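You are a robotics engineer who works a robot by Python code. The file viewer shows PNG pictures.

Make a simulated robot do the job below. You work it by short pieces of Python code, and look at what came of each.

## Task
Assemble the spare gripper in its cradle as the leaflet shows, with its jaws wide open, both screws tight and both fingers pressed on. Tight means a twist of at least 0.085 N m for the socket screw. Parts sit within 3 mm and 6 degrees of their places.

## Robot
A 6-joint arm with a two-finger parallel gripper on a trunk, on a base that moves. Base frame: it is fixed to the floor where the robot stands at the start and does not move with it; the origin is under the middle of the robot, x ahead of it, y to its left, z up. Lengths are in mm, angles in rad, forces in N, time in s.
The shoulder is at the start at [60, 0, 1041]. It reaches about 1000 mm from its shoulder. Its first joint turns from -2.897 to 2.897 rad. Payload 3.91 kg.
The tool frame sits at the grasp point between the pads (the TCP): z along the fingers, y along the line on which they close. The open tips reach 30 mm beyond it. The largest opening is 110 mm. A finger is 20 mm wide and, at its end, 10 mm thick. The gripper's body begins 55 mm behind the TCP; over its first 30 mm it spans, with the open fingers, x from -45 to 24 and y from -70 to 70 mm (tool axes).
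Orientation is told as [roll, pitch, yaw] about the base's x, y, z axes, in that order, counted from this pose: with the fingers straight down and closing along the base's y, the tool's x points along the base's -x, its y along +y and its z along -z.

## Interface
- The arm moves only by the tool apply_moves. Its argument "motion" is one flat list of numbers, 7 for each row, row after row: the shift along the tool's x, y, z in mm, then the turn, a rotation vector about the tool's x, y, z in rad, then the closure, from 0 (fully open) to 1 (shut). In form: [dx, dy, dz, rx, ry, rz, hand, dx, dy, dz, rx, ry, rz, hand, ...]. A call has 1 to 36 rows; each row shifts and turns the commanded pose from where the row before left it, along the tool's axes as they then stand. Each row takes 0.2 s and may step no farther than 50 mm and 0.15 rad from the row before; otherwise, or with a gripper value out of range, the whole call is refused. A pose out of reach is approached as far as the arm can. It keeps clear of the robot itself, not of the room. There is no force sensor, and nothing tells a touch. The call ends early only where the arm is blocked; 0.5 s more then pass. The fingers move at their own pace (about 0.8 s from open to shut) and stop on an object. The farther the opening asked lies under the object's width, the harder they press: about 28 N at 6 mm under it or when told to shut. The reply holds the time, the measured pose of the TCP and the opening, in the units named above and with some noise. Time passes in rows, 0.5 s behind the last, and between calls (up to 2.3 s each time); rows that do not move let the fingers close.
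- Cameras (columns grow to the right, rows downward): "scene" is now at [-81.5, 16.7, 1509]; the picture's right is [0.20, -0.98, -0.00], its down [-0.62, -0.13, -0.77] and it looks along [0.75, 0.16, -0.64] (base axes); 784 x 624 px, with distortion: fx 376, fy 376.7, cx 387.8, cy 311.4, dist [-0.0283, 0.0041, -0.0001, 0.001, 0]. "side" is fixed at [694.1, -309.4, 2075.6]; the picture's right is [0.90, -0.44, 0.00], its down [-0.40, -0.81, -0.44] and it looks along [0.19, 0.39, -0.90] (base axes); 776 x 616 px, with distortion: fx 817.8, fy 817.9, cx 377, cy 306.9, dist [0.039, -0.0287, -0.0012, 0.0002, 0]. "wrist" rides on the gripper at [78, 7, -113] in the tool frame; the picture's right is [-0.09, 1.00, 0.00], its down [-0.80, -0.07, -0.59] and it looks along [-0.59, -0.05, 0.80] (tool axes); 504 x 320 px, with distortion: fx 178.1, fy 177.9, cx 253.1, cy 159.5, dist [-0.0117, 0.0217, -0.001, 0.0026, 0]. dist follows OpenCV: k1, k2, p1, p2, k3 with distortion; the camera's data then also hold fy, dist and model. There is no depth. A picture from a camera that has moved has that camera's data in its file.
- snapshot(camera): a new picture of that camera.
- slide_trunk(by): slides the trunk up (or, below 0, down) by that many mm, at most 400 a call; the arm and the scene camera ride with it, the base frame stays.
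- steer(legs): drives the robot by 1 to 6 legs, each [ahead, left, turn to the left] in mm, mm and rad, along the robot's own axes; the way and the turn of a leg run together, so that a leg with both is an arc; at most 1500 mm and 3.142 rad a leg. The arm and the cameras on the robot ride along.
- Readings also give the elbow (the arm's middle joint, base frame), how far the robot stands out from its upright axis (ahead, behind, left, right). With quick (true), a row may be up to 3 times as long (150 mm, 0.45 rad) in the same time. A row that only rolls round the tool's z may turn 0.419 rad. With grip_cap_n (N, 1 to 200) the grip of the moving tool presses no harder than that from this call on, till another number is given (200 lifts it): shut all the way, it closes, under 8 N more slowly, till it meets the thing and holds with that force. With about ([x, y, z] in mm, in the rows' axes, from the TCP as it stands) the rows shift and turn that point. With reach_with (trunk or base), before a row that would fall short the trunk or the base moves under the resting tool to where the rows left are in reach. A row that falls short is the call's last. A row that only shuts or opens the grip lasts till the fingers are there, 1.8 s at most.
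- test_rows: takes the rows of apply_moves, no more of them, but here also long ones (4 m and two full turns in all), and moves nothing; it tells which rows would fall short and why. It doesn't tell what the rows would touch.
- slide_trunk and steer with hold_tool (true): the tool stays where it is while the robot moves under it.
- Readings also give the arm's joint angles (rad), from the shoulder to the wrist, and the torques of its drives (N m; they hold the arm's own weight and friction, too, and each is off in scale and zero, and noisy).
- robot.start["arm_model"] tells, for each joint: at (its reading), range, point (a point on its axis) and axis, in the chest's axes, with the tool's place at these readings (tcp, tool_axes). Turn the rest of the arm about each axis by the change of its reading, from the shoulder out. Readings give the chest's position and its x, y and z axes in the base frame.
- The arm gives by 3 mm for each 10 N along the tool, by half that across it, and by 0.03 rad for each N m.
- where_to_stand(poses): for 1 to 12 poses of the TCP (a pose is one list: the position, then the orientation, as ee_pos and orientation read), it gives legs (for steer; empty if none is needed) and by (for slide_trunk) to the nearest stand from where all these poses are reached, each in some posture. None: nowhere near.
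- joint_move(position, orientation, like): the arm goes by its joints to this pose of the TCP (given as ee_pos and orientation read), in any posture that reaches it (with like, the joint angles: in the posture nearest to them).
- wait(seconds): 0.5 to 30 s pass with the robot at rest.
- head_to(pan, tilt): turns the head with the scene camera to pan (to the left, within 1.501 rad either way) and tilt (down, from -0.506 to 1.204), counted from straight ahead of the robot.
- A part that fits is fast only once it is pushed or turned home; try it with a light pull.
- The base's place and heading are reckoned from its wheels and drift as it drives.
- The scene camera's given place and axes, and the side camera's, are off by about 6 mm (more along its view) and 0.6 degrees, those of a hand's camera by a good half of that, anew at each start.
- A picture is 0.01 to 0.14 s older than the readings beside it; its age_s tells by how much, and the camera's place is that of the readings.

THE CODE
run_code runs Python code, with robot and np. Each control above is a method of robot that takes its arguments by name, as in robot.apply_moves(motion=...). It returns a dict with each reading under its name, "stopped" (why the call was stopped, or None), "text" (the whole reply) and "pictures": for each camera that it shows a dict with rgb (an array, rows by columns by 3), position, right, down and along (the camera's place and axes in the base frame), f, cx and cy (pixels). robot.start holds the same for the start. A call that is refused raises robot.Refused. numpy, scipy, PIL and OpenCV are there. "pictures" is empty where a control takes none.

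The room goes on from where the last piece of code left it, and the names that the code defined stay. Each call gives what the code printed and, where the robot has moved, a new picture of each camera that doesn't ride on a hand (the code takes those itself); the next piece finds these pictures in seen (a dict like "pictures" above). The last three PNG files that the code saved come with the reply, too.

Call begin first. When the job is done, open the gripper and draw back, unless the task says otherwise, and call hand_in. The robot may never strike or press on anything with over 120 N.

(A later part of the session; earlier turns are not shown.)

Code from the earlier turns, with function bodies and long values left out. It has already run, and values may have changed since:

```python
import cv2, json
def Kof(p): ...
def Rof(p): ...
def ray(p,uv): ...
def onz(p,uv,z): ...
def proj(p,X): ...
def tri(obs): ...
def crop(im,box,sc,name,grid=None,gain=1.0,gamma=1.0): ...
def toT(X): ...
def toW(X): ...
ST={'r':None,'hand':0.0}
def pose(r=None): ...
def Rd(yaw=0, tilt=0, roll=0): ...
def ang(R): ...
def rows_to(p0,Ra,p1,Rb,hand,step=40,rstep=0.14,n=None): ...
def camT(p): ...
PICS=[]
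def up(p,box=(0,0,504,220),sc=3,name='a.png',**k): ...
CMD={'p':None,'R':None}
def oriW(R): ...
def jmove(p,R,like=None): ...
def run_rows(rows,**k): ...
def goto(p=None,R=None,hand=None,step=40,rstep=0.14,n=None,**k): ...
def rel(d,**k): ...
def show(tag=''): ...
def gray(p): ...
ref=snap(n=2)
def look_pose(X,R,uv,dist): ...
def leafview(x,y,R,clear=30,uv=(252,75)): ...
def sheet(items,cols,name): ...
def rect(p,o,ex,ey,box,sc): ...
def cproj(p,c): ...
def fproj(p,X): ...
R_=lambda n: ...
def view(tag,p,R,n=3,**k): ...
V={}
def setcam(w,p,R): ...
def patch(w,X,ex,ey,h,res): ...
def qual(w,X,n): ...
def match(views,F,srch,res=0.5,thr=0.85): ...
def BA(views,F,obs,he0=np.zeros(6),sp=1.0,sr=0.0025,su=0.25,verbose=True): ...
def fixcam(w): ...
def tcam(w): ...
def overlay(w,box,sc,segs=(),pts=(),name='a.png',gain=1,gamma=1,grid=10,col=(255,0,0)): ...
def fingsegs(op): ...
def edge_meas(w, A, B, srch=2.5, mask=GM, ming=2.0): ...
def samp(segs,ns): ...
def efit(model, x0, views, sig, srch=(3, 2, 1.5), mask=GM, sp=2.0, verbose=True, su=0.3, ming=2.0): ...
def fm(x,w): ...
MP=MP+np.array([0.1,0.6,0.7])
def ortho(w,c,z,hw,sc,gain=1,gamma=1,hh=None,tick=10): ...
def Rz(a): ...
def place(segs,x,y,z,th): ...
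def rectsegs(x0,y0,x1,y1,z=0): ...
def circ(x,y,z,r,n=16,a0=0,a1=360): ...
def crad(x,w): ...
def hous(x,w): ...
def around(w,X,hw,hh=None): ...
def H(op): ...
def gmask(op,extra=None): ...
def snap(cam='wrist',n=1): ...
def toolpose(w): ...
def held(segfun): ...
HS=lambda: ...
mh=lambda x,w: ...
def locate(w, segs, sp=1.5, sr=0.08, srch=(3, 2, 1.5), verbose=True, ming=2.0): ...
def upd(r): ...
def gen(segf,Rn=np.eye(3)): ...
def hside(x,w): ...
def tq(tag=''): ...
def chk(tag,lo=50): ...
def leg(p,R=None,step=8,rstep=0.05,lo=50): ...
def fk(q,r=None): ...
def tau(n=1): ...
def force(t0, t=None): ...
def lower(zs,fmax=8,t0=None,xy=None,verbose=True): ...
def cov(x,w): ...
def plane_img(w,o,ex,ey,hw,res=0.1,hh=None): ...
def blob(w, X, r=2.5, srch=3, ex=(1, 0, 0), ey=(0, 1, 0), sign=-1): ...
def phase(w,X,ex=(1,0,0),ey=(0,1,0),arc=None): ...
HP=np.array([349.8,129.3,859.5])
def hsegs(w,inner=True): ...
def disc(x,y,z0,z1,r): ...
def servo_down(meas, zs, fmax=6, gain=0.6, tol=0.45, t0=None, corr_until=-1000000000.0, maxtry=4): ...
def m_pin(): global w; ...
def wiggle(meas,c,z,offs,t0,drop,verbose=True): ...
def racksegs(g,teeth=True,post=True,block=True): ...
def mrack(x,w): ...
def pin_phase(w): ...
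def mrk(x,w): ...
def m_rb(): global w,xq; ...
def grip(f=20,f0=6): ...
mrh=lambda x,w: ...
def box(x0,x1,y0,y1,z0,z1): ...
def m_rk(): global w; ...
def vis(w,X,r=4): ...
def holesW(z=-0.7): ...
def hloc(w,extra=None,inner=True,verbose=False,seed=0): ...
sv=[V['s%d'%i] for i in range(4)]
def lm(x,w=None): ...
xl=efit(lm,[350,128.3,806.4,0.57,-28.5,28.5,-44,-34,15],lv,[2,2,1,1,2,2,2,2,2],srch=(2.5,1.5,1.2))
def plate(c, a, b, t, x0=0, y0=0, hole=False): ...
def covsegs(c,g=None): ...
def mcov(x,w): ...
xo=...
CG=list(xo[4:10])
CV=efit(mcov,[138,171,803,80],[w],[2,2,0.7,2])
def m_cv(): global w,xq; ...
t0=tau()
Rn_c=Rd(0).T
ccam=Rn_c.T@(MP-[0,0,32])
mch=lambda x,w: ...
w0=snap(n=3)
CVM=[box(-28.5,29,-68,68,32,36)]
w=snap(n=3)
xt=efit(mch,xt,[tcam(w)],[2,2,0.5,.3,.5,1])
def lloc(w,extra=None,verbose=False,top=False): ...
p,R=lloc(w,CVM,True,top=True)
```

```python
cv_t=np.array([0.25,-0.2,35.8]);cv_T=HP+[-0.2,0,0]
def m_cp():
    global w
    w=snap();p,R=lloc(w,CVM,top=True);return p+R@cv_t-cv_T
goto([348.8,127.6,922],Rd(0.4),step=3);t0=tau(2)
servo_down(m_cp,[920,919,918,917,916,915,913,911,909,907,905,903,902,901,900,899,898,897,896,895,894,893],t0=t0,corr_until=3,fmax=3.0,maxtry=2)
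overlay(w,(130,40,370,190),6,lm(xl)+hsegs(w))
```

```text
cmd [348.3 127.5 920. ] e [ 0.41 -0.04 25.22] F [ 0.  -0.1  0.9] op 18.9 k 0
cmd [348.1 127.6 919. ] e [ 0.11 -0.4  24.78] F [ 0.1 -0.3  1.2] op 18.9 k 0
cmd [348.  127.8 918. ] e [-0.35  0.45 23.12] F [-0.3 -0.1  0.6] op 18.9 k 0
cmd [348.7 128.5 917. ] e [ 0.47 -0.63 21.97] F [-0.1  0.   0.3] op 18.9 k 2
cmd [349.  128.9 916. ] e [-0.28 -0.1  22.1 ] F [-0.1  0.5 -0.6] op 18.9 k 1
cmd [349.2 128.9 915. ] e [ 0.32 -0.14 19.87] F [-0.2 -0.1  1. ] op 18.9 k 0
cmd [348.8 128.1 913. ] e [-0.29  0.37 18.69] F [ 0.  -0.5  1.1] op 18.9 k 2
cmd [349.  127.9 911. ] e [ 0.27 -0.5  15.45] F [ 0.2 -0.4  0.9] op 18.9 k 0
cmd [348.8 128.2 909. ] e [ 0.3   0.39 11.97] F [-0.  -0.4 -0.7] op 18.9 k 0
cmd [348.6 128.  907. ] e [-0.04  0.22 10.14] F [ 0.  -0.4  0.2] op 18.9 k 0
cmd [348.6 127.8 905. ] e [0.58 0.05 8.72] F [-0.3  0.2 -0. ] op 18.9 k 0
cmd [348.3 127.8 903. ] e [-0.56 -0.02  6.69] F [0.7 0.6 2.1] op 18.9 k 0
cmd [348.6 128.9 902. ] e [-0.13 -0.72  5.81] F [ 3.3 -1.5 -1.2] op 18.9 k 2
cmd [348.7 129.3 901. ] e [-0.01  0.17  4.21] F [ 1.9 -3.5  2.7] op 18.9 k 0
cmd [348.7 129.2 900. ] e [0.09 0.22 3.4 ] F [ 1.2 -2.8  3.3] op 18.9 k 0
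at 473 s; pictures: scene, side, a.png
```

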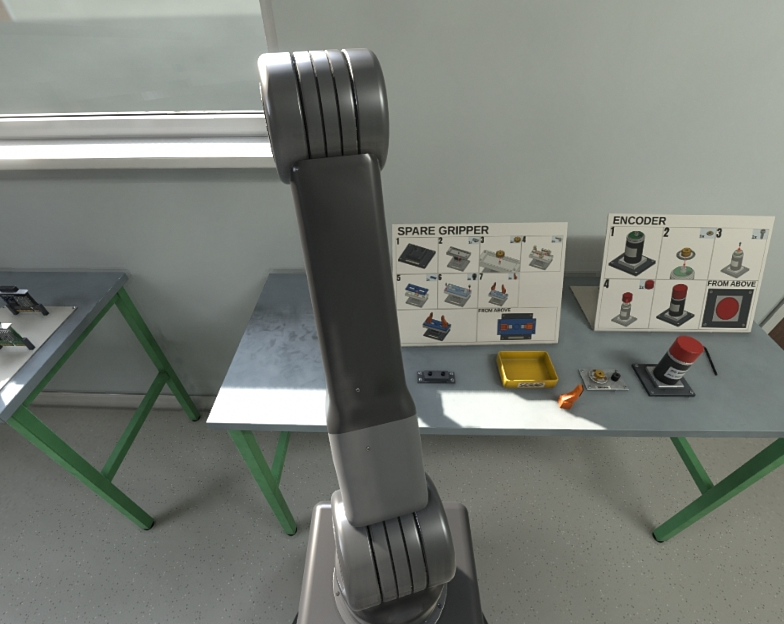

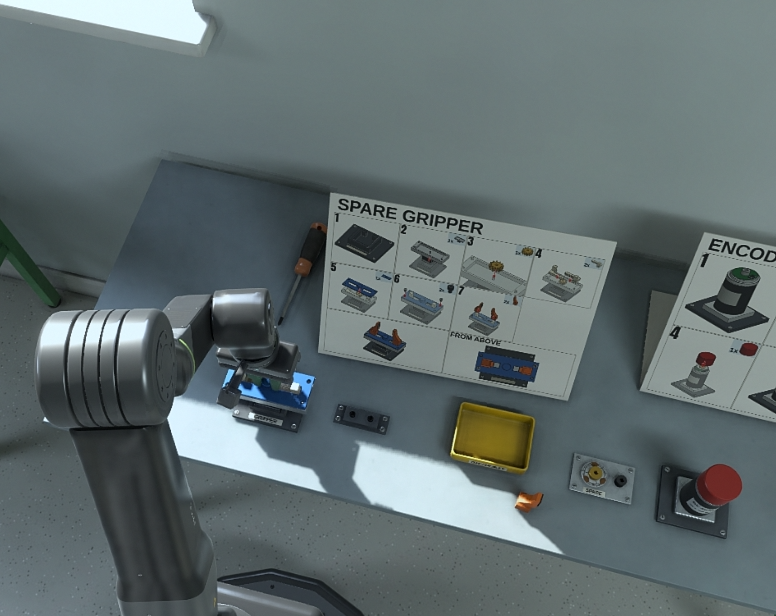

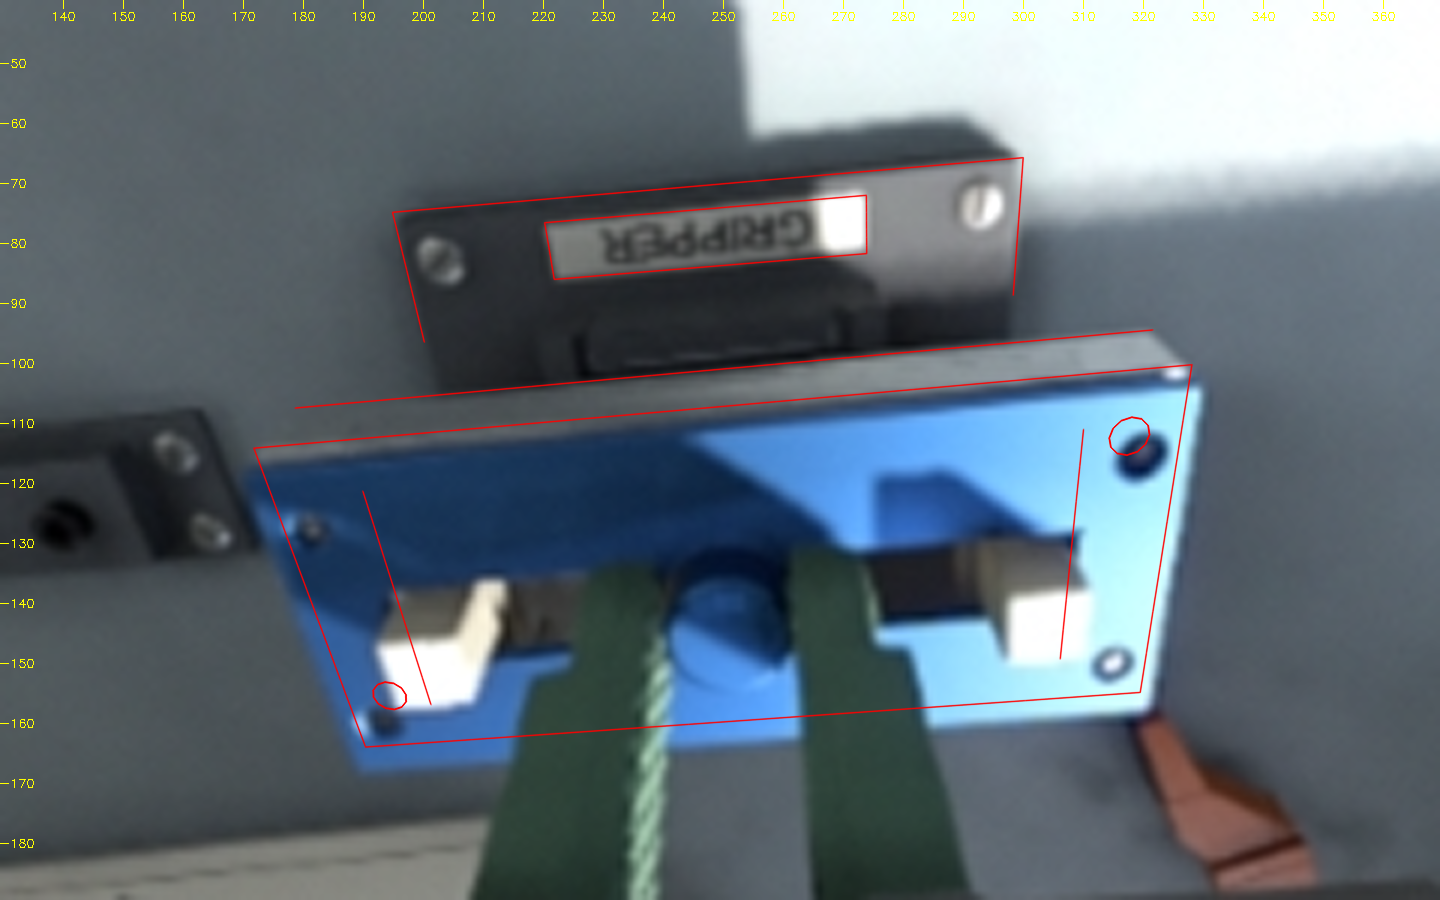

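```python
goto([349.1,128.5,900],step=3)
servo_down(m_cp,[899,898,897,896,895,894,893,892,891],t0=t0,corr_until=1e9,fmax=10)
overlay(w,(130,40,370,190),6,lm(xl))
```

```text
cmd [349.1 128.5 899. ] e [0.   0.07 2.64] F [ 1.5 -0.5 -0.3] op 18.9 k 0
cmd [349.1 128.5 898. ] e [ 0.06 -0.05  2.09] F [ 1.5 -0.2  1.3] op 18.9 k 0
cmd [349.1 128.5 897. ] e [ 0.06 -0.05  1.91] F [1.  0.1 3.3] op 18.9 k 0
cmd [349.1 128.5 896. ] e [-0.06 -0.06  0.83] F [1.5 0.4 5.9] op 18.9 k 0
cmd [349.1 128.5 895. ] e [-0.02 -0.05  0.76] F [1.5 0.2 9.8] op 18.9 k 0
cmd [349.1 128.5 894. ] e [ 0.04 -0.09  0.86] F [ 1.   0.3 12.4] op 18.9 k 0
at 476 s; pictures: scene, side, a.png
```

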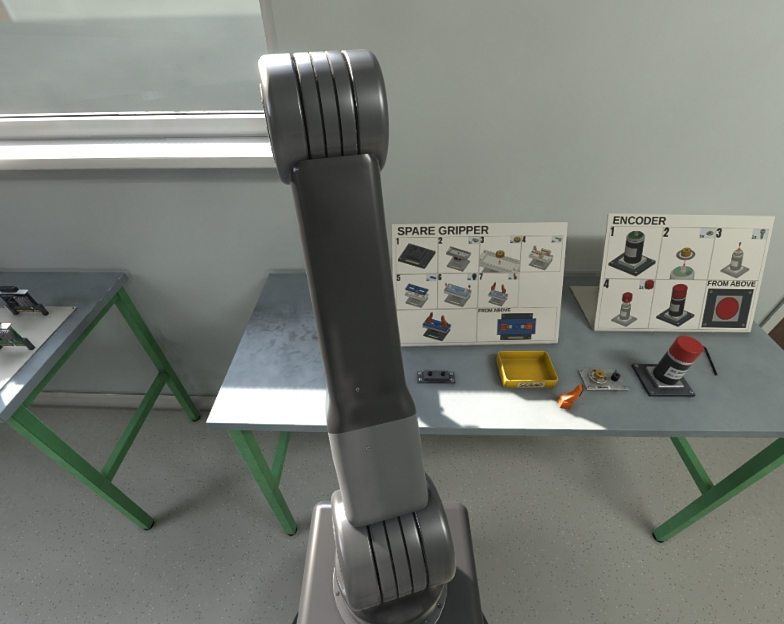

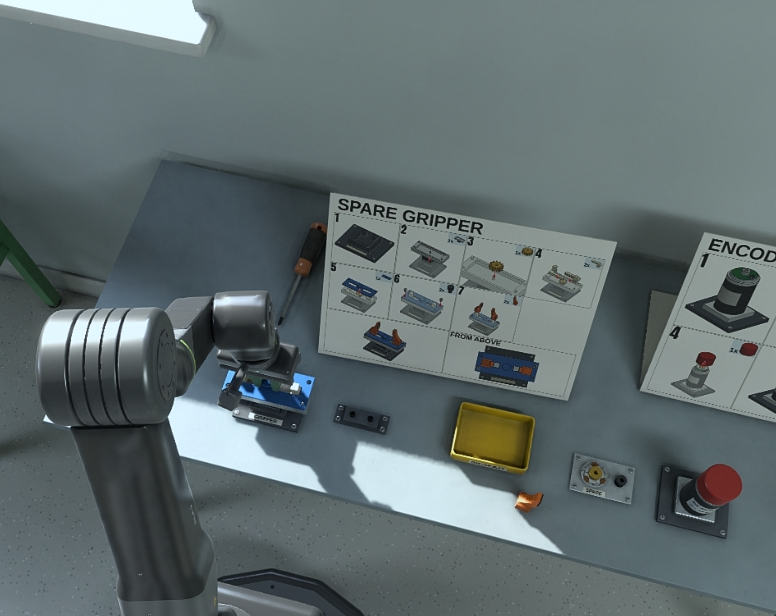

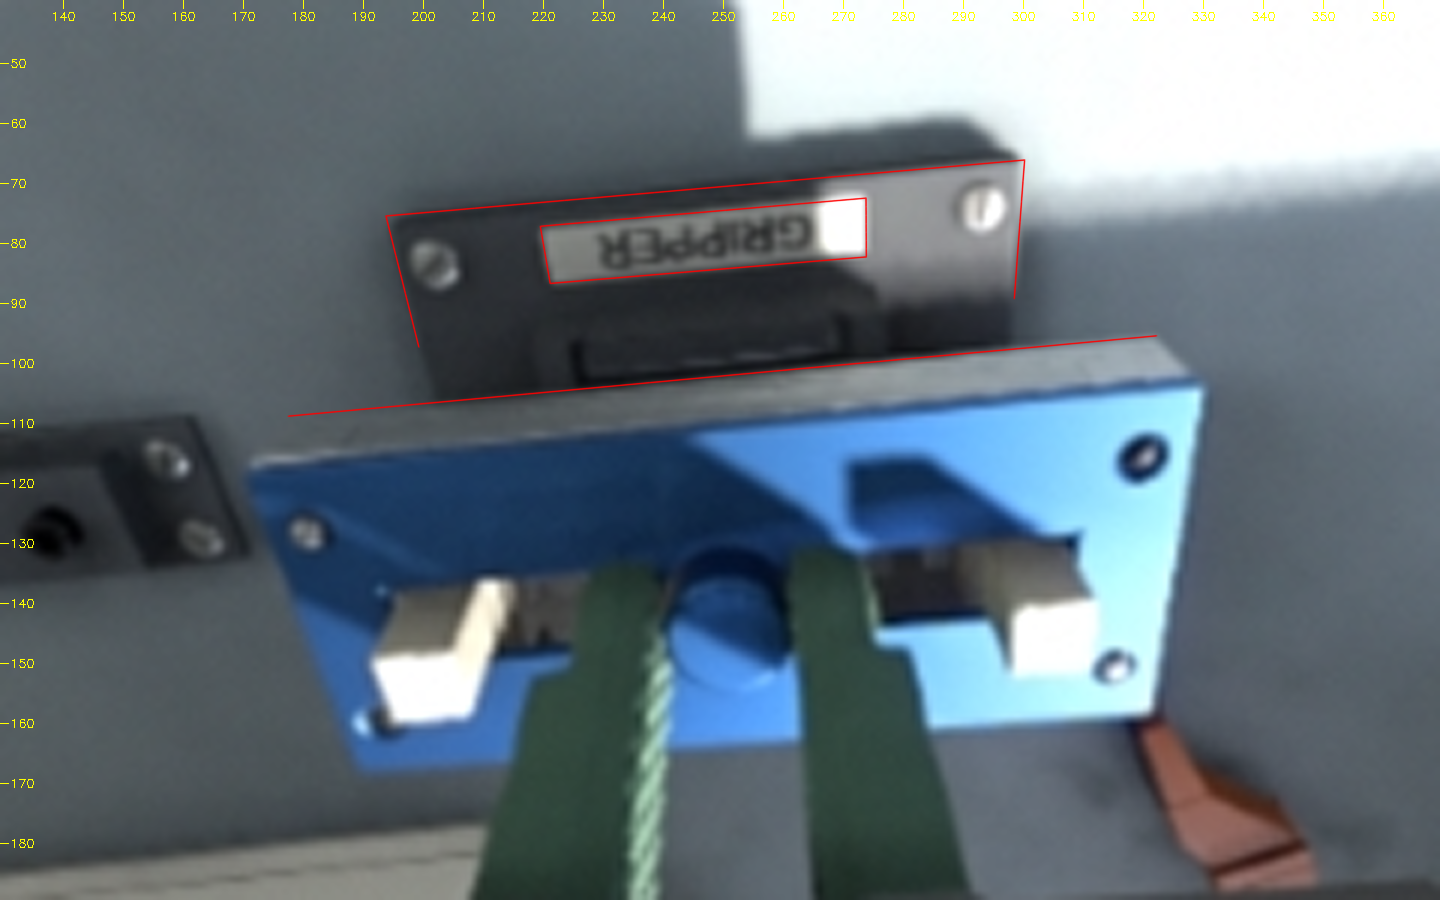

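```python
goto([349.1,128.5,896.5],step=3); goto(hand=H(32)); upd(robot.wait(seconds=0.5)); rel([0,0,32],step=6)
ws=[view('k0',[350,150,925],Rd(0),hand=H(50),step=15),view('k1',[350,129,925],Rd(-88),step=15)]
goto(R=Rd(0));ws.append(view('k2',[350,129,925],Rd(88),step=15))
for w in ws:
    x=efit(mcov,[349.8,129.3,863,0.45],[w],[2,2,1,1])
xk=efit(mcov,[349.8,129.3,863,0.45],ws,[2,2,1,1])
sheet([ortho(w,HP[:2],863,75,7,hh=35) for w in ws],1,'a.png')
```

```text
k0 cmd [350. 150. 925.] [ 0. -0.  0.] err [-0.9  2.  -0.7] [-0.17 -0.17  0.06] open 49.8 q [-0.25, 0.62, 0.0, 1.737, -0.005, 0.785, 0.281] t 480.9
k1 cmd [350. 129. 925.] [-88.  -0.   0.] err [-0.2 -0.7 -1.1] [ 0.17  0.01 -0.12] open 49.8 q [-0.262, 0.586, 0.0, 1.805, 0.0, 0.747, 1.827] t 483.9
k2 cmd [350. 129. 925.] [88. -0.  0.] err [-1.   0.2 -0.1] [ 0.17 -0.18  0.06] open 49.8 q [-0.265, 0.586, 0.0, 1.801, -0.005, 0.752, -1.237] t 489.5
fit [349.53 129.02 865.75   0.82] sd [0.08 0.09 0.2  0.11] n 212 med 0.18
fit [349.06 129.51 863.85   0.68] sd [0.09 0.08 0.26 0.12] n 208 med 0.18
fit [350.41 128.65 864.56   0.82] sd [0.09 0.08 0.26 0.13] n 204 med 0.18
fit [349.09 129.26 864.09   0.55] sd [0.06 0.05 0.14 0.07] n 603 med 0.42
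at 490 s; pictures: scene, side, a.png
```

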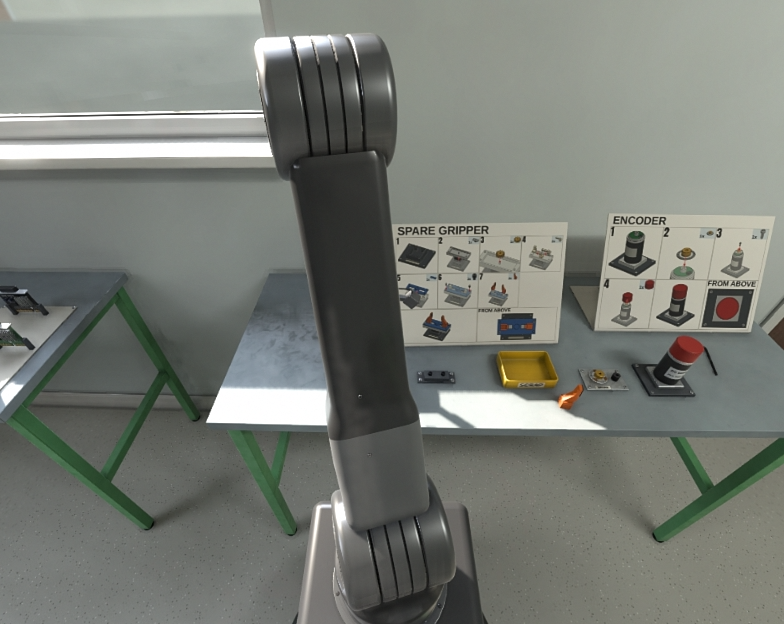

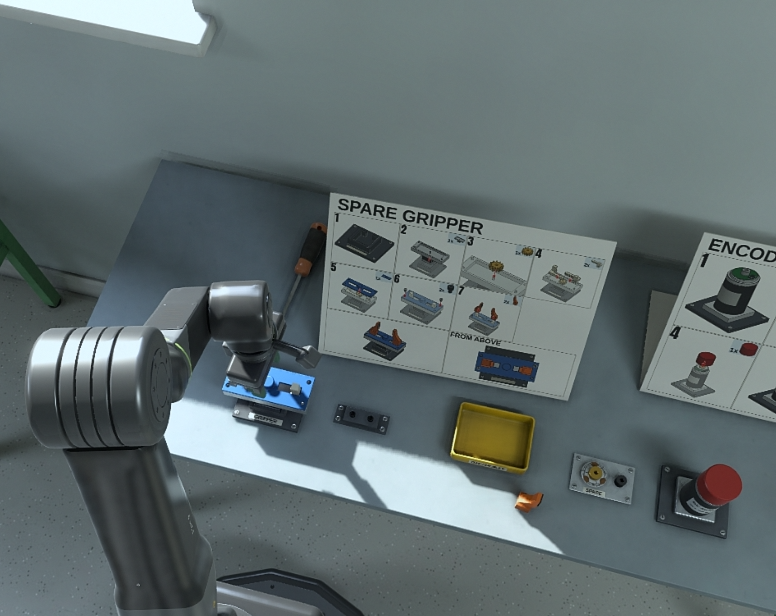

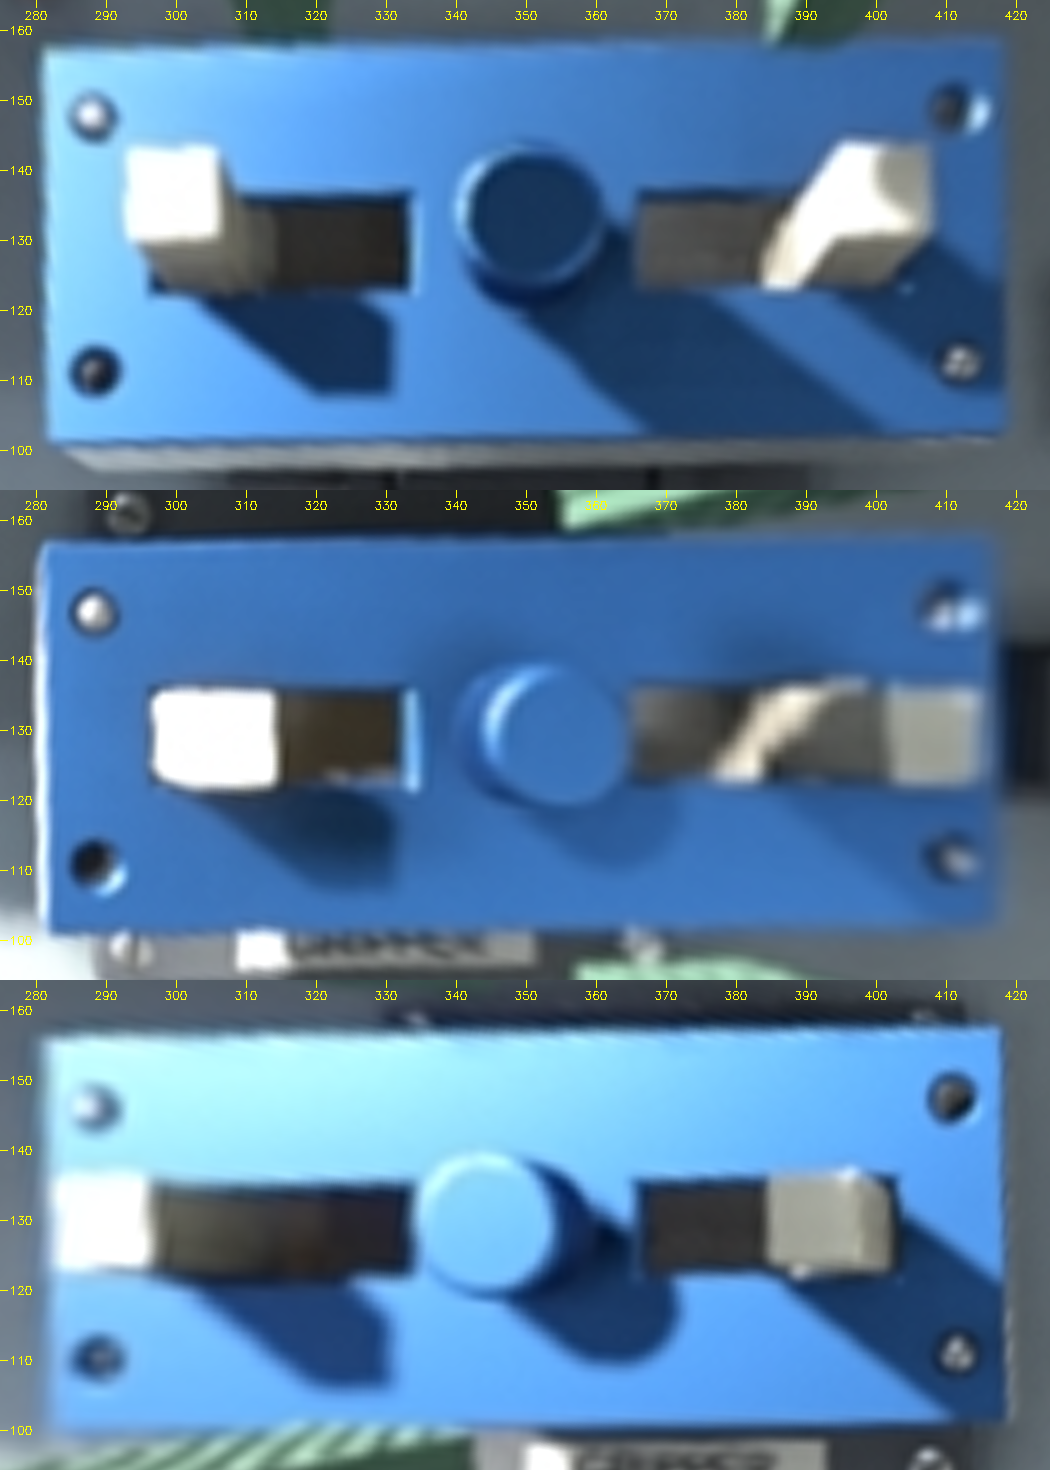

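```python
def cylsil(c,X,r,h,ax=np.array([0,0,1.]),sides=True,bottom=True,top=True):
    d=np.array(c,float)-X;d=d-ax*(d@ax);e1=d/np.linalg.norm(d);e2=np.cross(ax,e1)
    def arc(z,a0,a1):
        a=np.radians(np.linspace(a0,a1,9));return X+z*ax+r*(np.cos(a)[:,None]*e1+np.sin(a)[:,None]*e2)
    S=([arc(0,-90,90)] if bottom else [])+([arc(h,90,270)] if top else [])
    if sides: S+=[[X+sg*r*e2,X+sg*r*e2+h*ax] for sg in(-1,1)]
    return S
def mscr(x,w):
    d=np.array(x[7+3*w['k']:10+3*w['k']])
    return sum([cylsil(w['position'],np.array([x[2*i],x[2*i+1],x[4]])+d,x[5],x[6]) for i in(0,1)],[])
for k,w_ in enumerate(sv): w_['k']=k
xs=efit(mscr,[485.7,130,515.7,130.3,815,4.4,5]+[0]*12,sv,[2,2,2,2,2,1,2]+[.6]*12,srch=(2,1.5,1),ming=1,verbose=False);print(xs[:7],xs[7:])
sheet([overlay(w_,around(w_,[500,130,817],28,25),12,mscr(xs,w_),name=None,gamma=.55) for w_ in sv],2,'a.png')
def clear(hole,post,yaw,op):
    R=Rd(yaw)[:2,:2];t=np.linspace(-5.8,5.8,30);Pp=np.concatenate([np.c_[t,t*0+a] for a in(-5.8,5.8)]+[np.c_[t*0+a,t] for a in(-5.8,5.8)])+post-np.array(hole)
    q=np.abs(Pp@R)-[10,op/2+10];return np.where(q.max(1)>0,np.linalg.norm(np.maximum(q,0),axis=1),q.max(1)).min()
for y in range(15,-96,-10): print(y,[round(clear(h,p_,y,op),1) for h,p_ in(((-61,-18),(-46.2,.5)),((61,18),(45.1,-.5))) for op in(8.5,14)])
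```

```text
[485.654 130.124 515.678 130.476 813.195   4.487   5.235] [-0.016 -0.884 -0.306 -0.459 -0.488  0.066 -0.022  0.528 -0.243  0.49   0.871  0.32 ]
15 [np.float64(-0.5), np.float64(-1.1), np.float64(-0.5), np.float64(-1.1)]
5 [np.float64(1.5), np.float64(1.3), np.float64(1.5), np.float64(1.3)]
-5 [np.float64(3.4), np.float64(3.4), np.float64(3.5), np.float64(3.5)]
-15 [np.float64(4.6), np.float64(4.6), np.float64(4.9), np.float64(4.9)]
-25 [np.float64(5.3), np.float64(5.3), np.float64(5.8), np.float64(5.8)]
-35 [np.float64(5.6), np.float64(5.6), np.float64(6.2), np.float64(6.2)]
-45 [np.float64(5.3), np.float64(5.3), np.float64(6.1), np.float64(6.1)]
-55 [np.float64(4.7), np.float64(4.7), np.float64(5.6), np.float64(5.6)]
-65 [np.float64(3.5), np.float64(3.5), np.float64(4.5), np.float64(4.5)]
-75 [np.float64(2.0), np.float64(2.0), np.float64(3.0), np.float64(3.0)]
-85 [np.float64(0.1), np.float64(0.1), np.float64(1.2), np.float64(1.2)]
-95 [np.float64(-0.8), np.float64(-2.2), np.float64(-0.7), np.float64(-1.2)]
at 490 s; pictures: a.png
```

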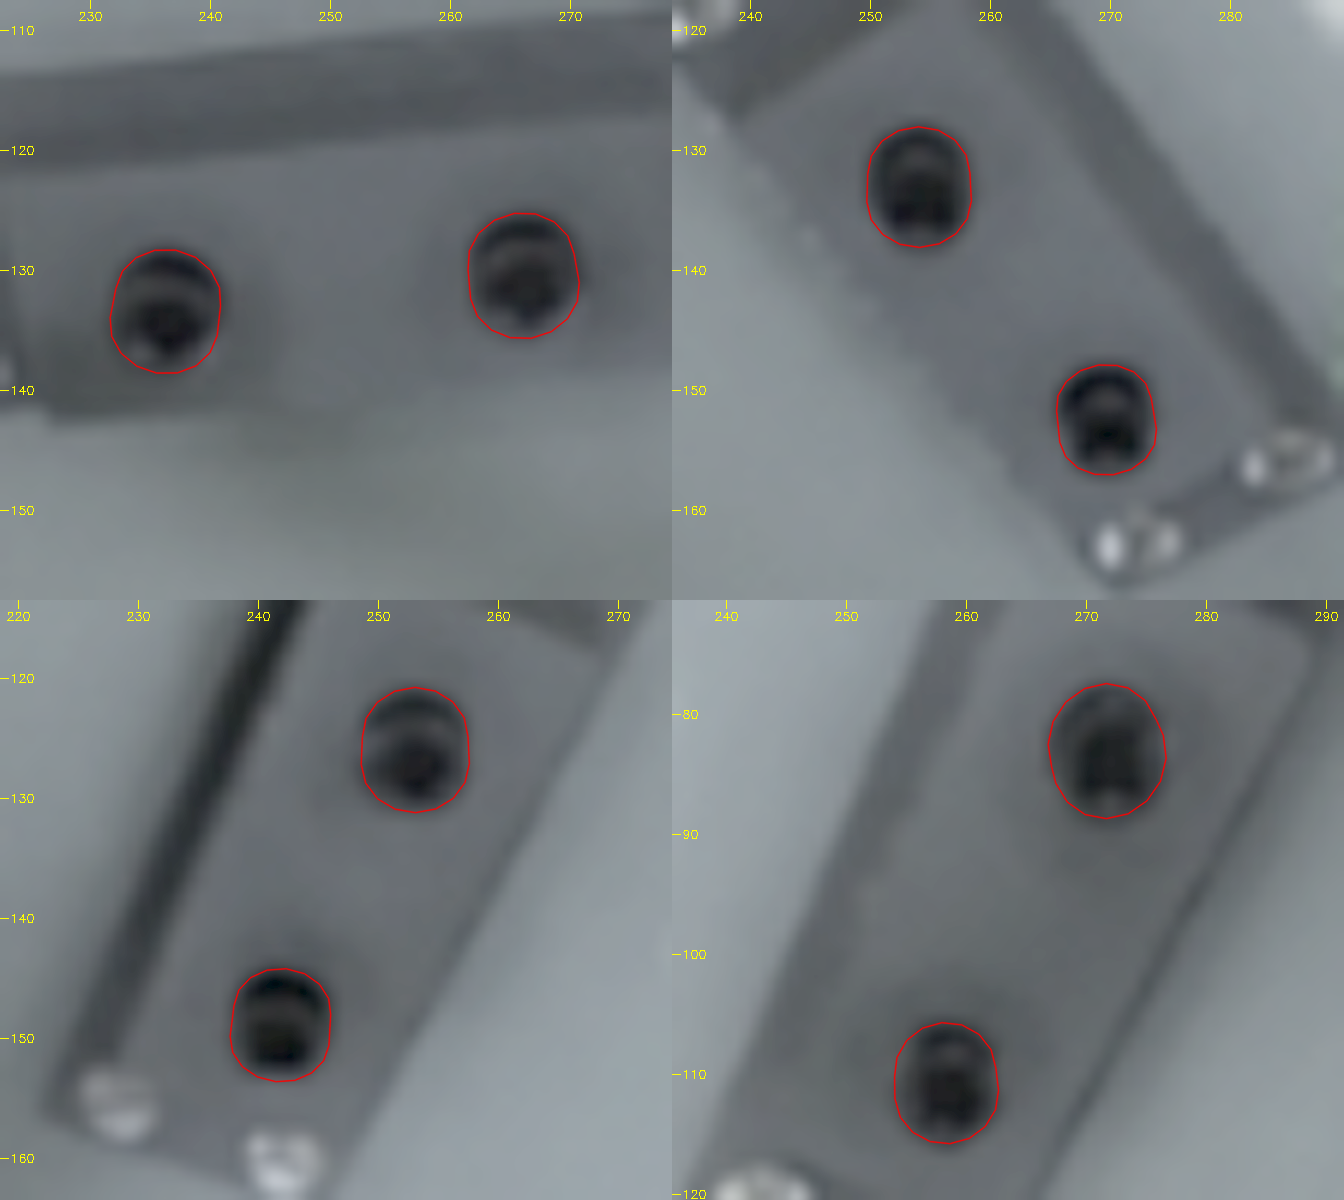

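```python
SC=[np.array([485.65,130.1,813.2]),np.array([515.7,130.45,813.2])]
def fit_screw(w,X,sig=(1.5,1.5,0),**k):
    m=lambda x,w_:cylsil(w_['position'],np.array(x[:3]),4.45,5.2,**k)
    return efit(m,X,[dict(w,mask=None)],sig,srch=(2.5,1.5,1),ming=1,verbose=False,mask=None)
def holder(x=None):
    return place(rectsegs(-28,-12,28,12),500.7,130.3,813.2,0.6)
def m_sc():
    global w,xq
    w=snap(n=2);xq=fit_screw(w,SCX);p,R=toolpose(w);return p+R@np.array([0,-0.3,30])-xq
SCX=SC[0]
goto([400,125,935],Rd(0),hand=H(20));goto([485,129.5,930],step=25);jmove([485.3,129.5,870],Rd(0),like=ST['r']['joint angles'])
goto([485.3,129.5,858],step=4);t0=tau(2)
servo_down(m_sc,[854,851,849,847,846,845,844,843,842,841],t0=t0,fmax=2.5,tol=0.4,corr_until=1.5)
overlay(w,(220,110,285,165),14,cylsil(w['position'],xq,4.45,5.2),gamma=.6)
```

```text
cmd [484.1 129.2 854. ] e [ 0.26 -0.18 10.08] F [-0.5 -0.   0.3] op 19.8 k 2
cmd [484.3 129.  851. ] e [-0.1   0.12  7.4 ] F [-0.3  0.3  0. ] op 19.8 k 1
cmd [484.3 128.9 849. ] e [-0.02  0.02  4.41] F [-0.7 -0.   1.6] op 19.8 k 0
cmd [483.8 128.3 847. ] e [-0.22 -0.03  4.27] F [-0.5  0.1  1.1] op 19.8 k 2
cmd [483.9 128.3 846. ] e [ 0.33 -0.37  3.61] F [-0.7 -0.   1.5] op 19.8 k 0
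cmd [483.7 128.5 845. ] e [0.58 0.32 1.01] F [-0.8  0.   1.4] op 19.8 k 0
cmd [483.7 128.5 844. ] e [-0.43 -0.56  0.11] F [ 0.4  0.6 -0.6] op 19.8 k 0
cmd [483.7 128.5 843. ] e [-0.61 -0.58  0.18] F [-0.5 -2.2  3.9] op 19.8 k 0
at 502 s; pictures: scene, side, a.png
```

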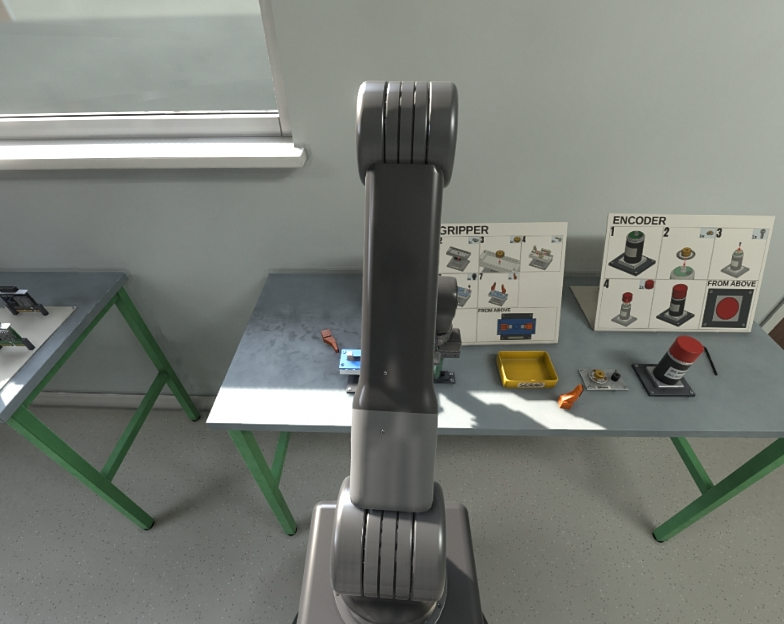

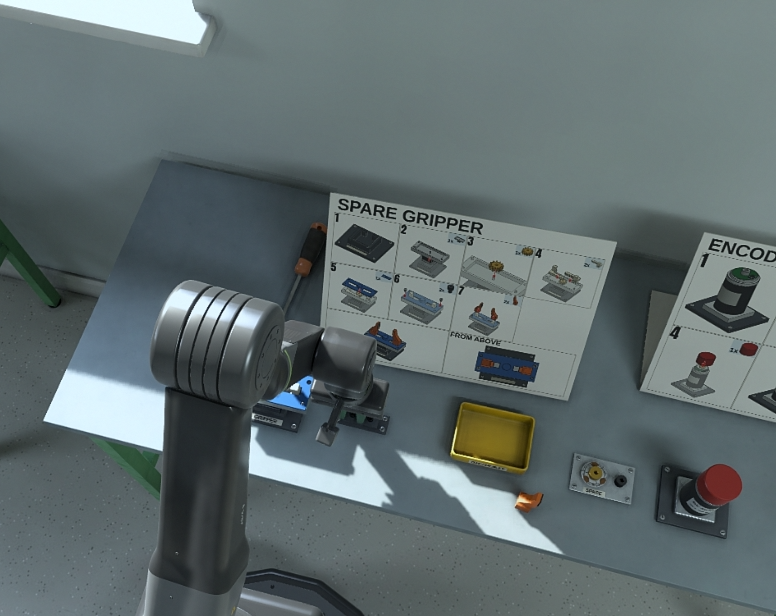

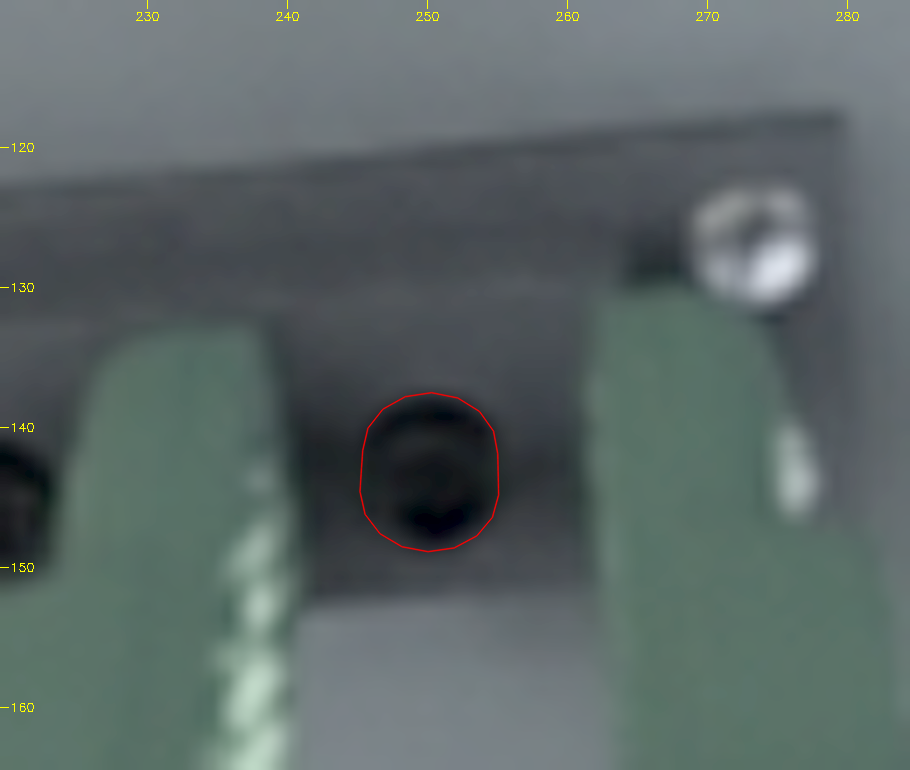

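```python
goto([484.2,129.0,844.6],step=3)
for i in range(4):
    e=m_sc();f=force(t0);print(CMD['p'],e.round(2),f.round(1),np.round(fproj(w,xq)[0],2))
    if abs(e[0])<0.5 and abs(e[1])<0.45: break
    rel([-0.6*e[0],-0.6*e[1],0])
grip(28); print(force(t0)); w0=snap(n=3)
for dz in (2,2,2,2,3,4):
    rel([0,0,dz],step=2); print(CMD['p'][2],force(t0).round(1),ST['r']['opening'])
goto([484,105,875],step=5); goto([484,55,875],step=8); upd(robot.wait(seconds=0.5)); w=snap(n=4); tq()
sheet([crop(ww['rgb'],(230,115,272,165),16,None,5,gamma=.7) for ww in (w0,w)],2,'a.png')
```

```text
[484.2 129.  844.6] [0.48 0.29 1.79] [ 0.   0.1 -0.4] [251.34 140.01]
grip 8.6 8.6
[-0.308  0.282  0.082]
846.6 [-0.3  0.4 -0.2] 8.6
848.6 [-0.3  0.1 -0.2] 8.6
850.6 [-0.3  0.3  0.1] 8.6
852.6 [-0.6  0.6 -0.3] 8.6
855.6 [-0.5  0.   0.4] 8.6
859.6 [-0.6  0.1 -0.8] 8.5
 open 8.5 tq [0.38, -16.7, 0.39, -3.26, -0.38, 0.1, -0.15] t 513.1
at 513 s; pictures: scene, side, a.png
```

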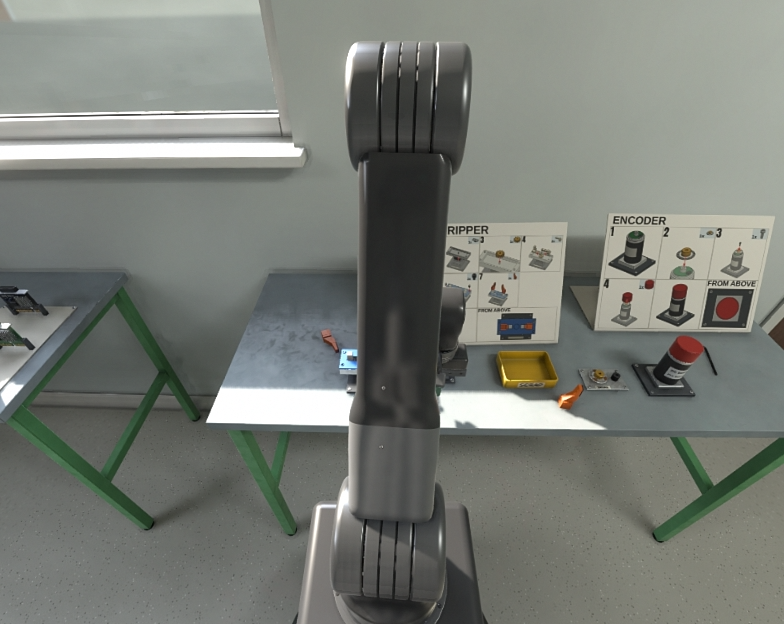

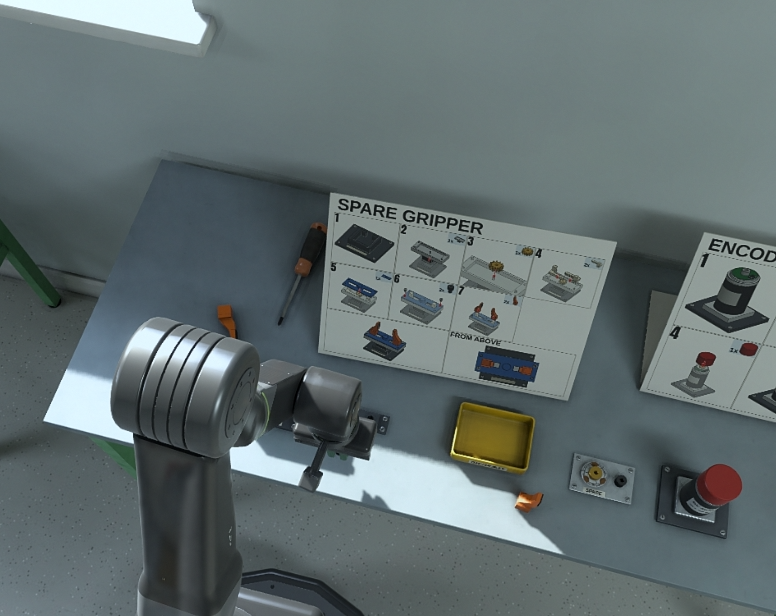

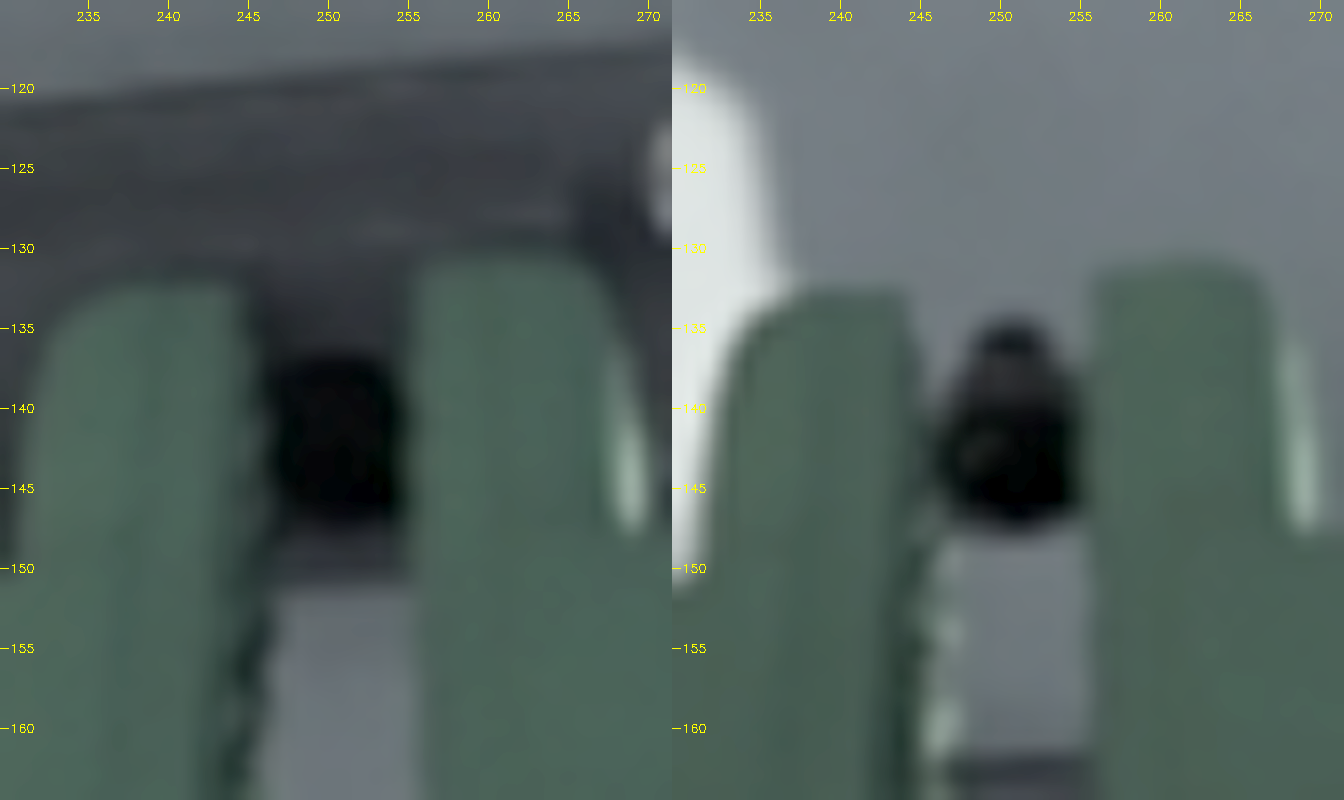

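```python
def fit_held_screw(w,z0=31.3):
    up_=np.array([0,0,-1.])
    def m(x,w_):
        return cylsil(MP,np.array([x[0],x[1],z0]),4.25,5.0,up_,sides=False,bottom=False)+cylsil(MP,np.array([x[0],x[1],z0+x[2]]),2.45,2,up_,sides=False,top=False)
    x=efit(m,[0.2,-0.3,8],[dict(tcam(w),mask=None)],[1.5,1,3],srch=(2,1.5,1),mask=None);return x,m(x,None)
xsh,sg=fit_held_screw(w)
a=overlay(tcam(w),(230,115,272,165),16,sg,name='b.png',gamma=.7)
CP=np.array([349.8,129.3,863.2]);CTH=0.6
def csegs(w):
    c=(w['position']-CP)@Rz(CTH)
    S=rectsegs(-68.1,-28.1,68.1,28.1)+[circ(a*61,b*18,0,3.5 if a==b else 3.2,12) for a in(-1,1) for b in(-1,1)]
    S+=[[(sg*16,y,0),(sg*36,y,0)] for sg in(-1,1) for y in(-7,7)]
    return place(S,*CP,CTH)
def wmask(w,Ks):
    m=w['mask'].copy()
    for K in Ks: cv2.fillConvexPoly(m,cv2.convexHull(fproj(w,K).round().astype(np.int32)),1)
    return m
POSTS=[box(-53,-39.5,-6.5,7,0,18.5)@Rz(CTH).T+CP,box(38.5,52,-7,6.5,0,18.5)@Rz(CTH).T+CP,disc(0,0,0,13,10.5)+CP]
def cloc(w,extra=None,verbose=False):
    w['mask']=gmask(w['open'],extra);w['mask']=wmask(w,POSTS)
    return locate(w,csegs(w),sp=1.5,sr=0.12,srch=(3,1.8,1.2),verbose=verbose,ming=3)
HOLE=[CP+Rz(CTH)@np.array([a*61,a*18,0]) for a in(-1,1)]
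leg([430,60,925],step=10,lo=5);leg([289,90,925],Rd(0),step=14,lo=5)
jmove([HOLE[0][0]-0.7,HOLE[0][1]-1,912],Rd(0),like=ST['r']['joint angles']);upd(robot.wait(seconds=0.5))
SKM=[disc(0,0,26,40,5)]
w=snap(n=2);p,R=cloc(w,SKM,True);print(p,pose()[0],HOLE)
overlay(w,(100,90,300,200),8,csegs(w))
```

```text
fit [-0.76 -0.51  8.45] sd [0.32 0.22 0.82] n 16 med 0.06
[430.  60. 925.] open 8.6 tq [0.89, -14.65, 0.5, -4.76, -0.43, 0.12, -0.19] t 515.1
[289.  90. 925.] open 8.6 tq [0.46, -17.45, 0.38, -5.08, -0.45, 0.14, -0.19] t 517.8
fit [ 1.42  1.99 -2.53 -0.04  0.03 -0.02] sd [0.41 0.28 0.49 0.12 0.11 0.1 ] n 127 med 0.19
[290.687 112.111 908.954] [287.48  108.417 912.4  ] [array([288.992, 110.662, 863.2  ]), array([410.608, 147.938, 863.2  ])]
at 519 s; pictures: scene, side, b.png, a.png
```

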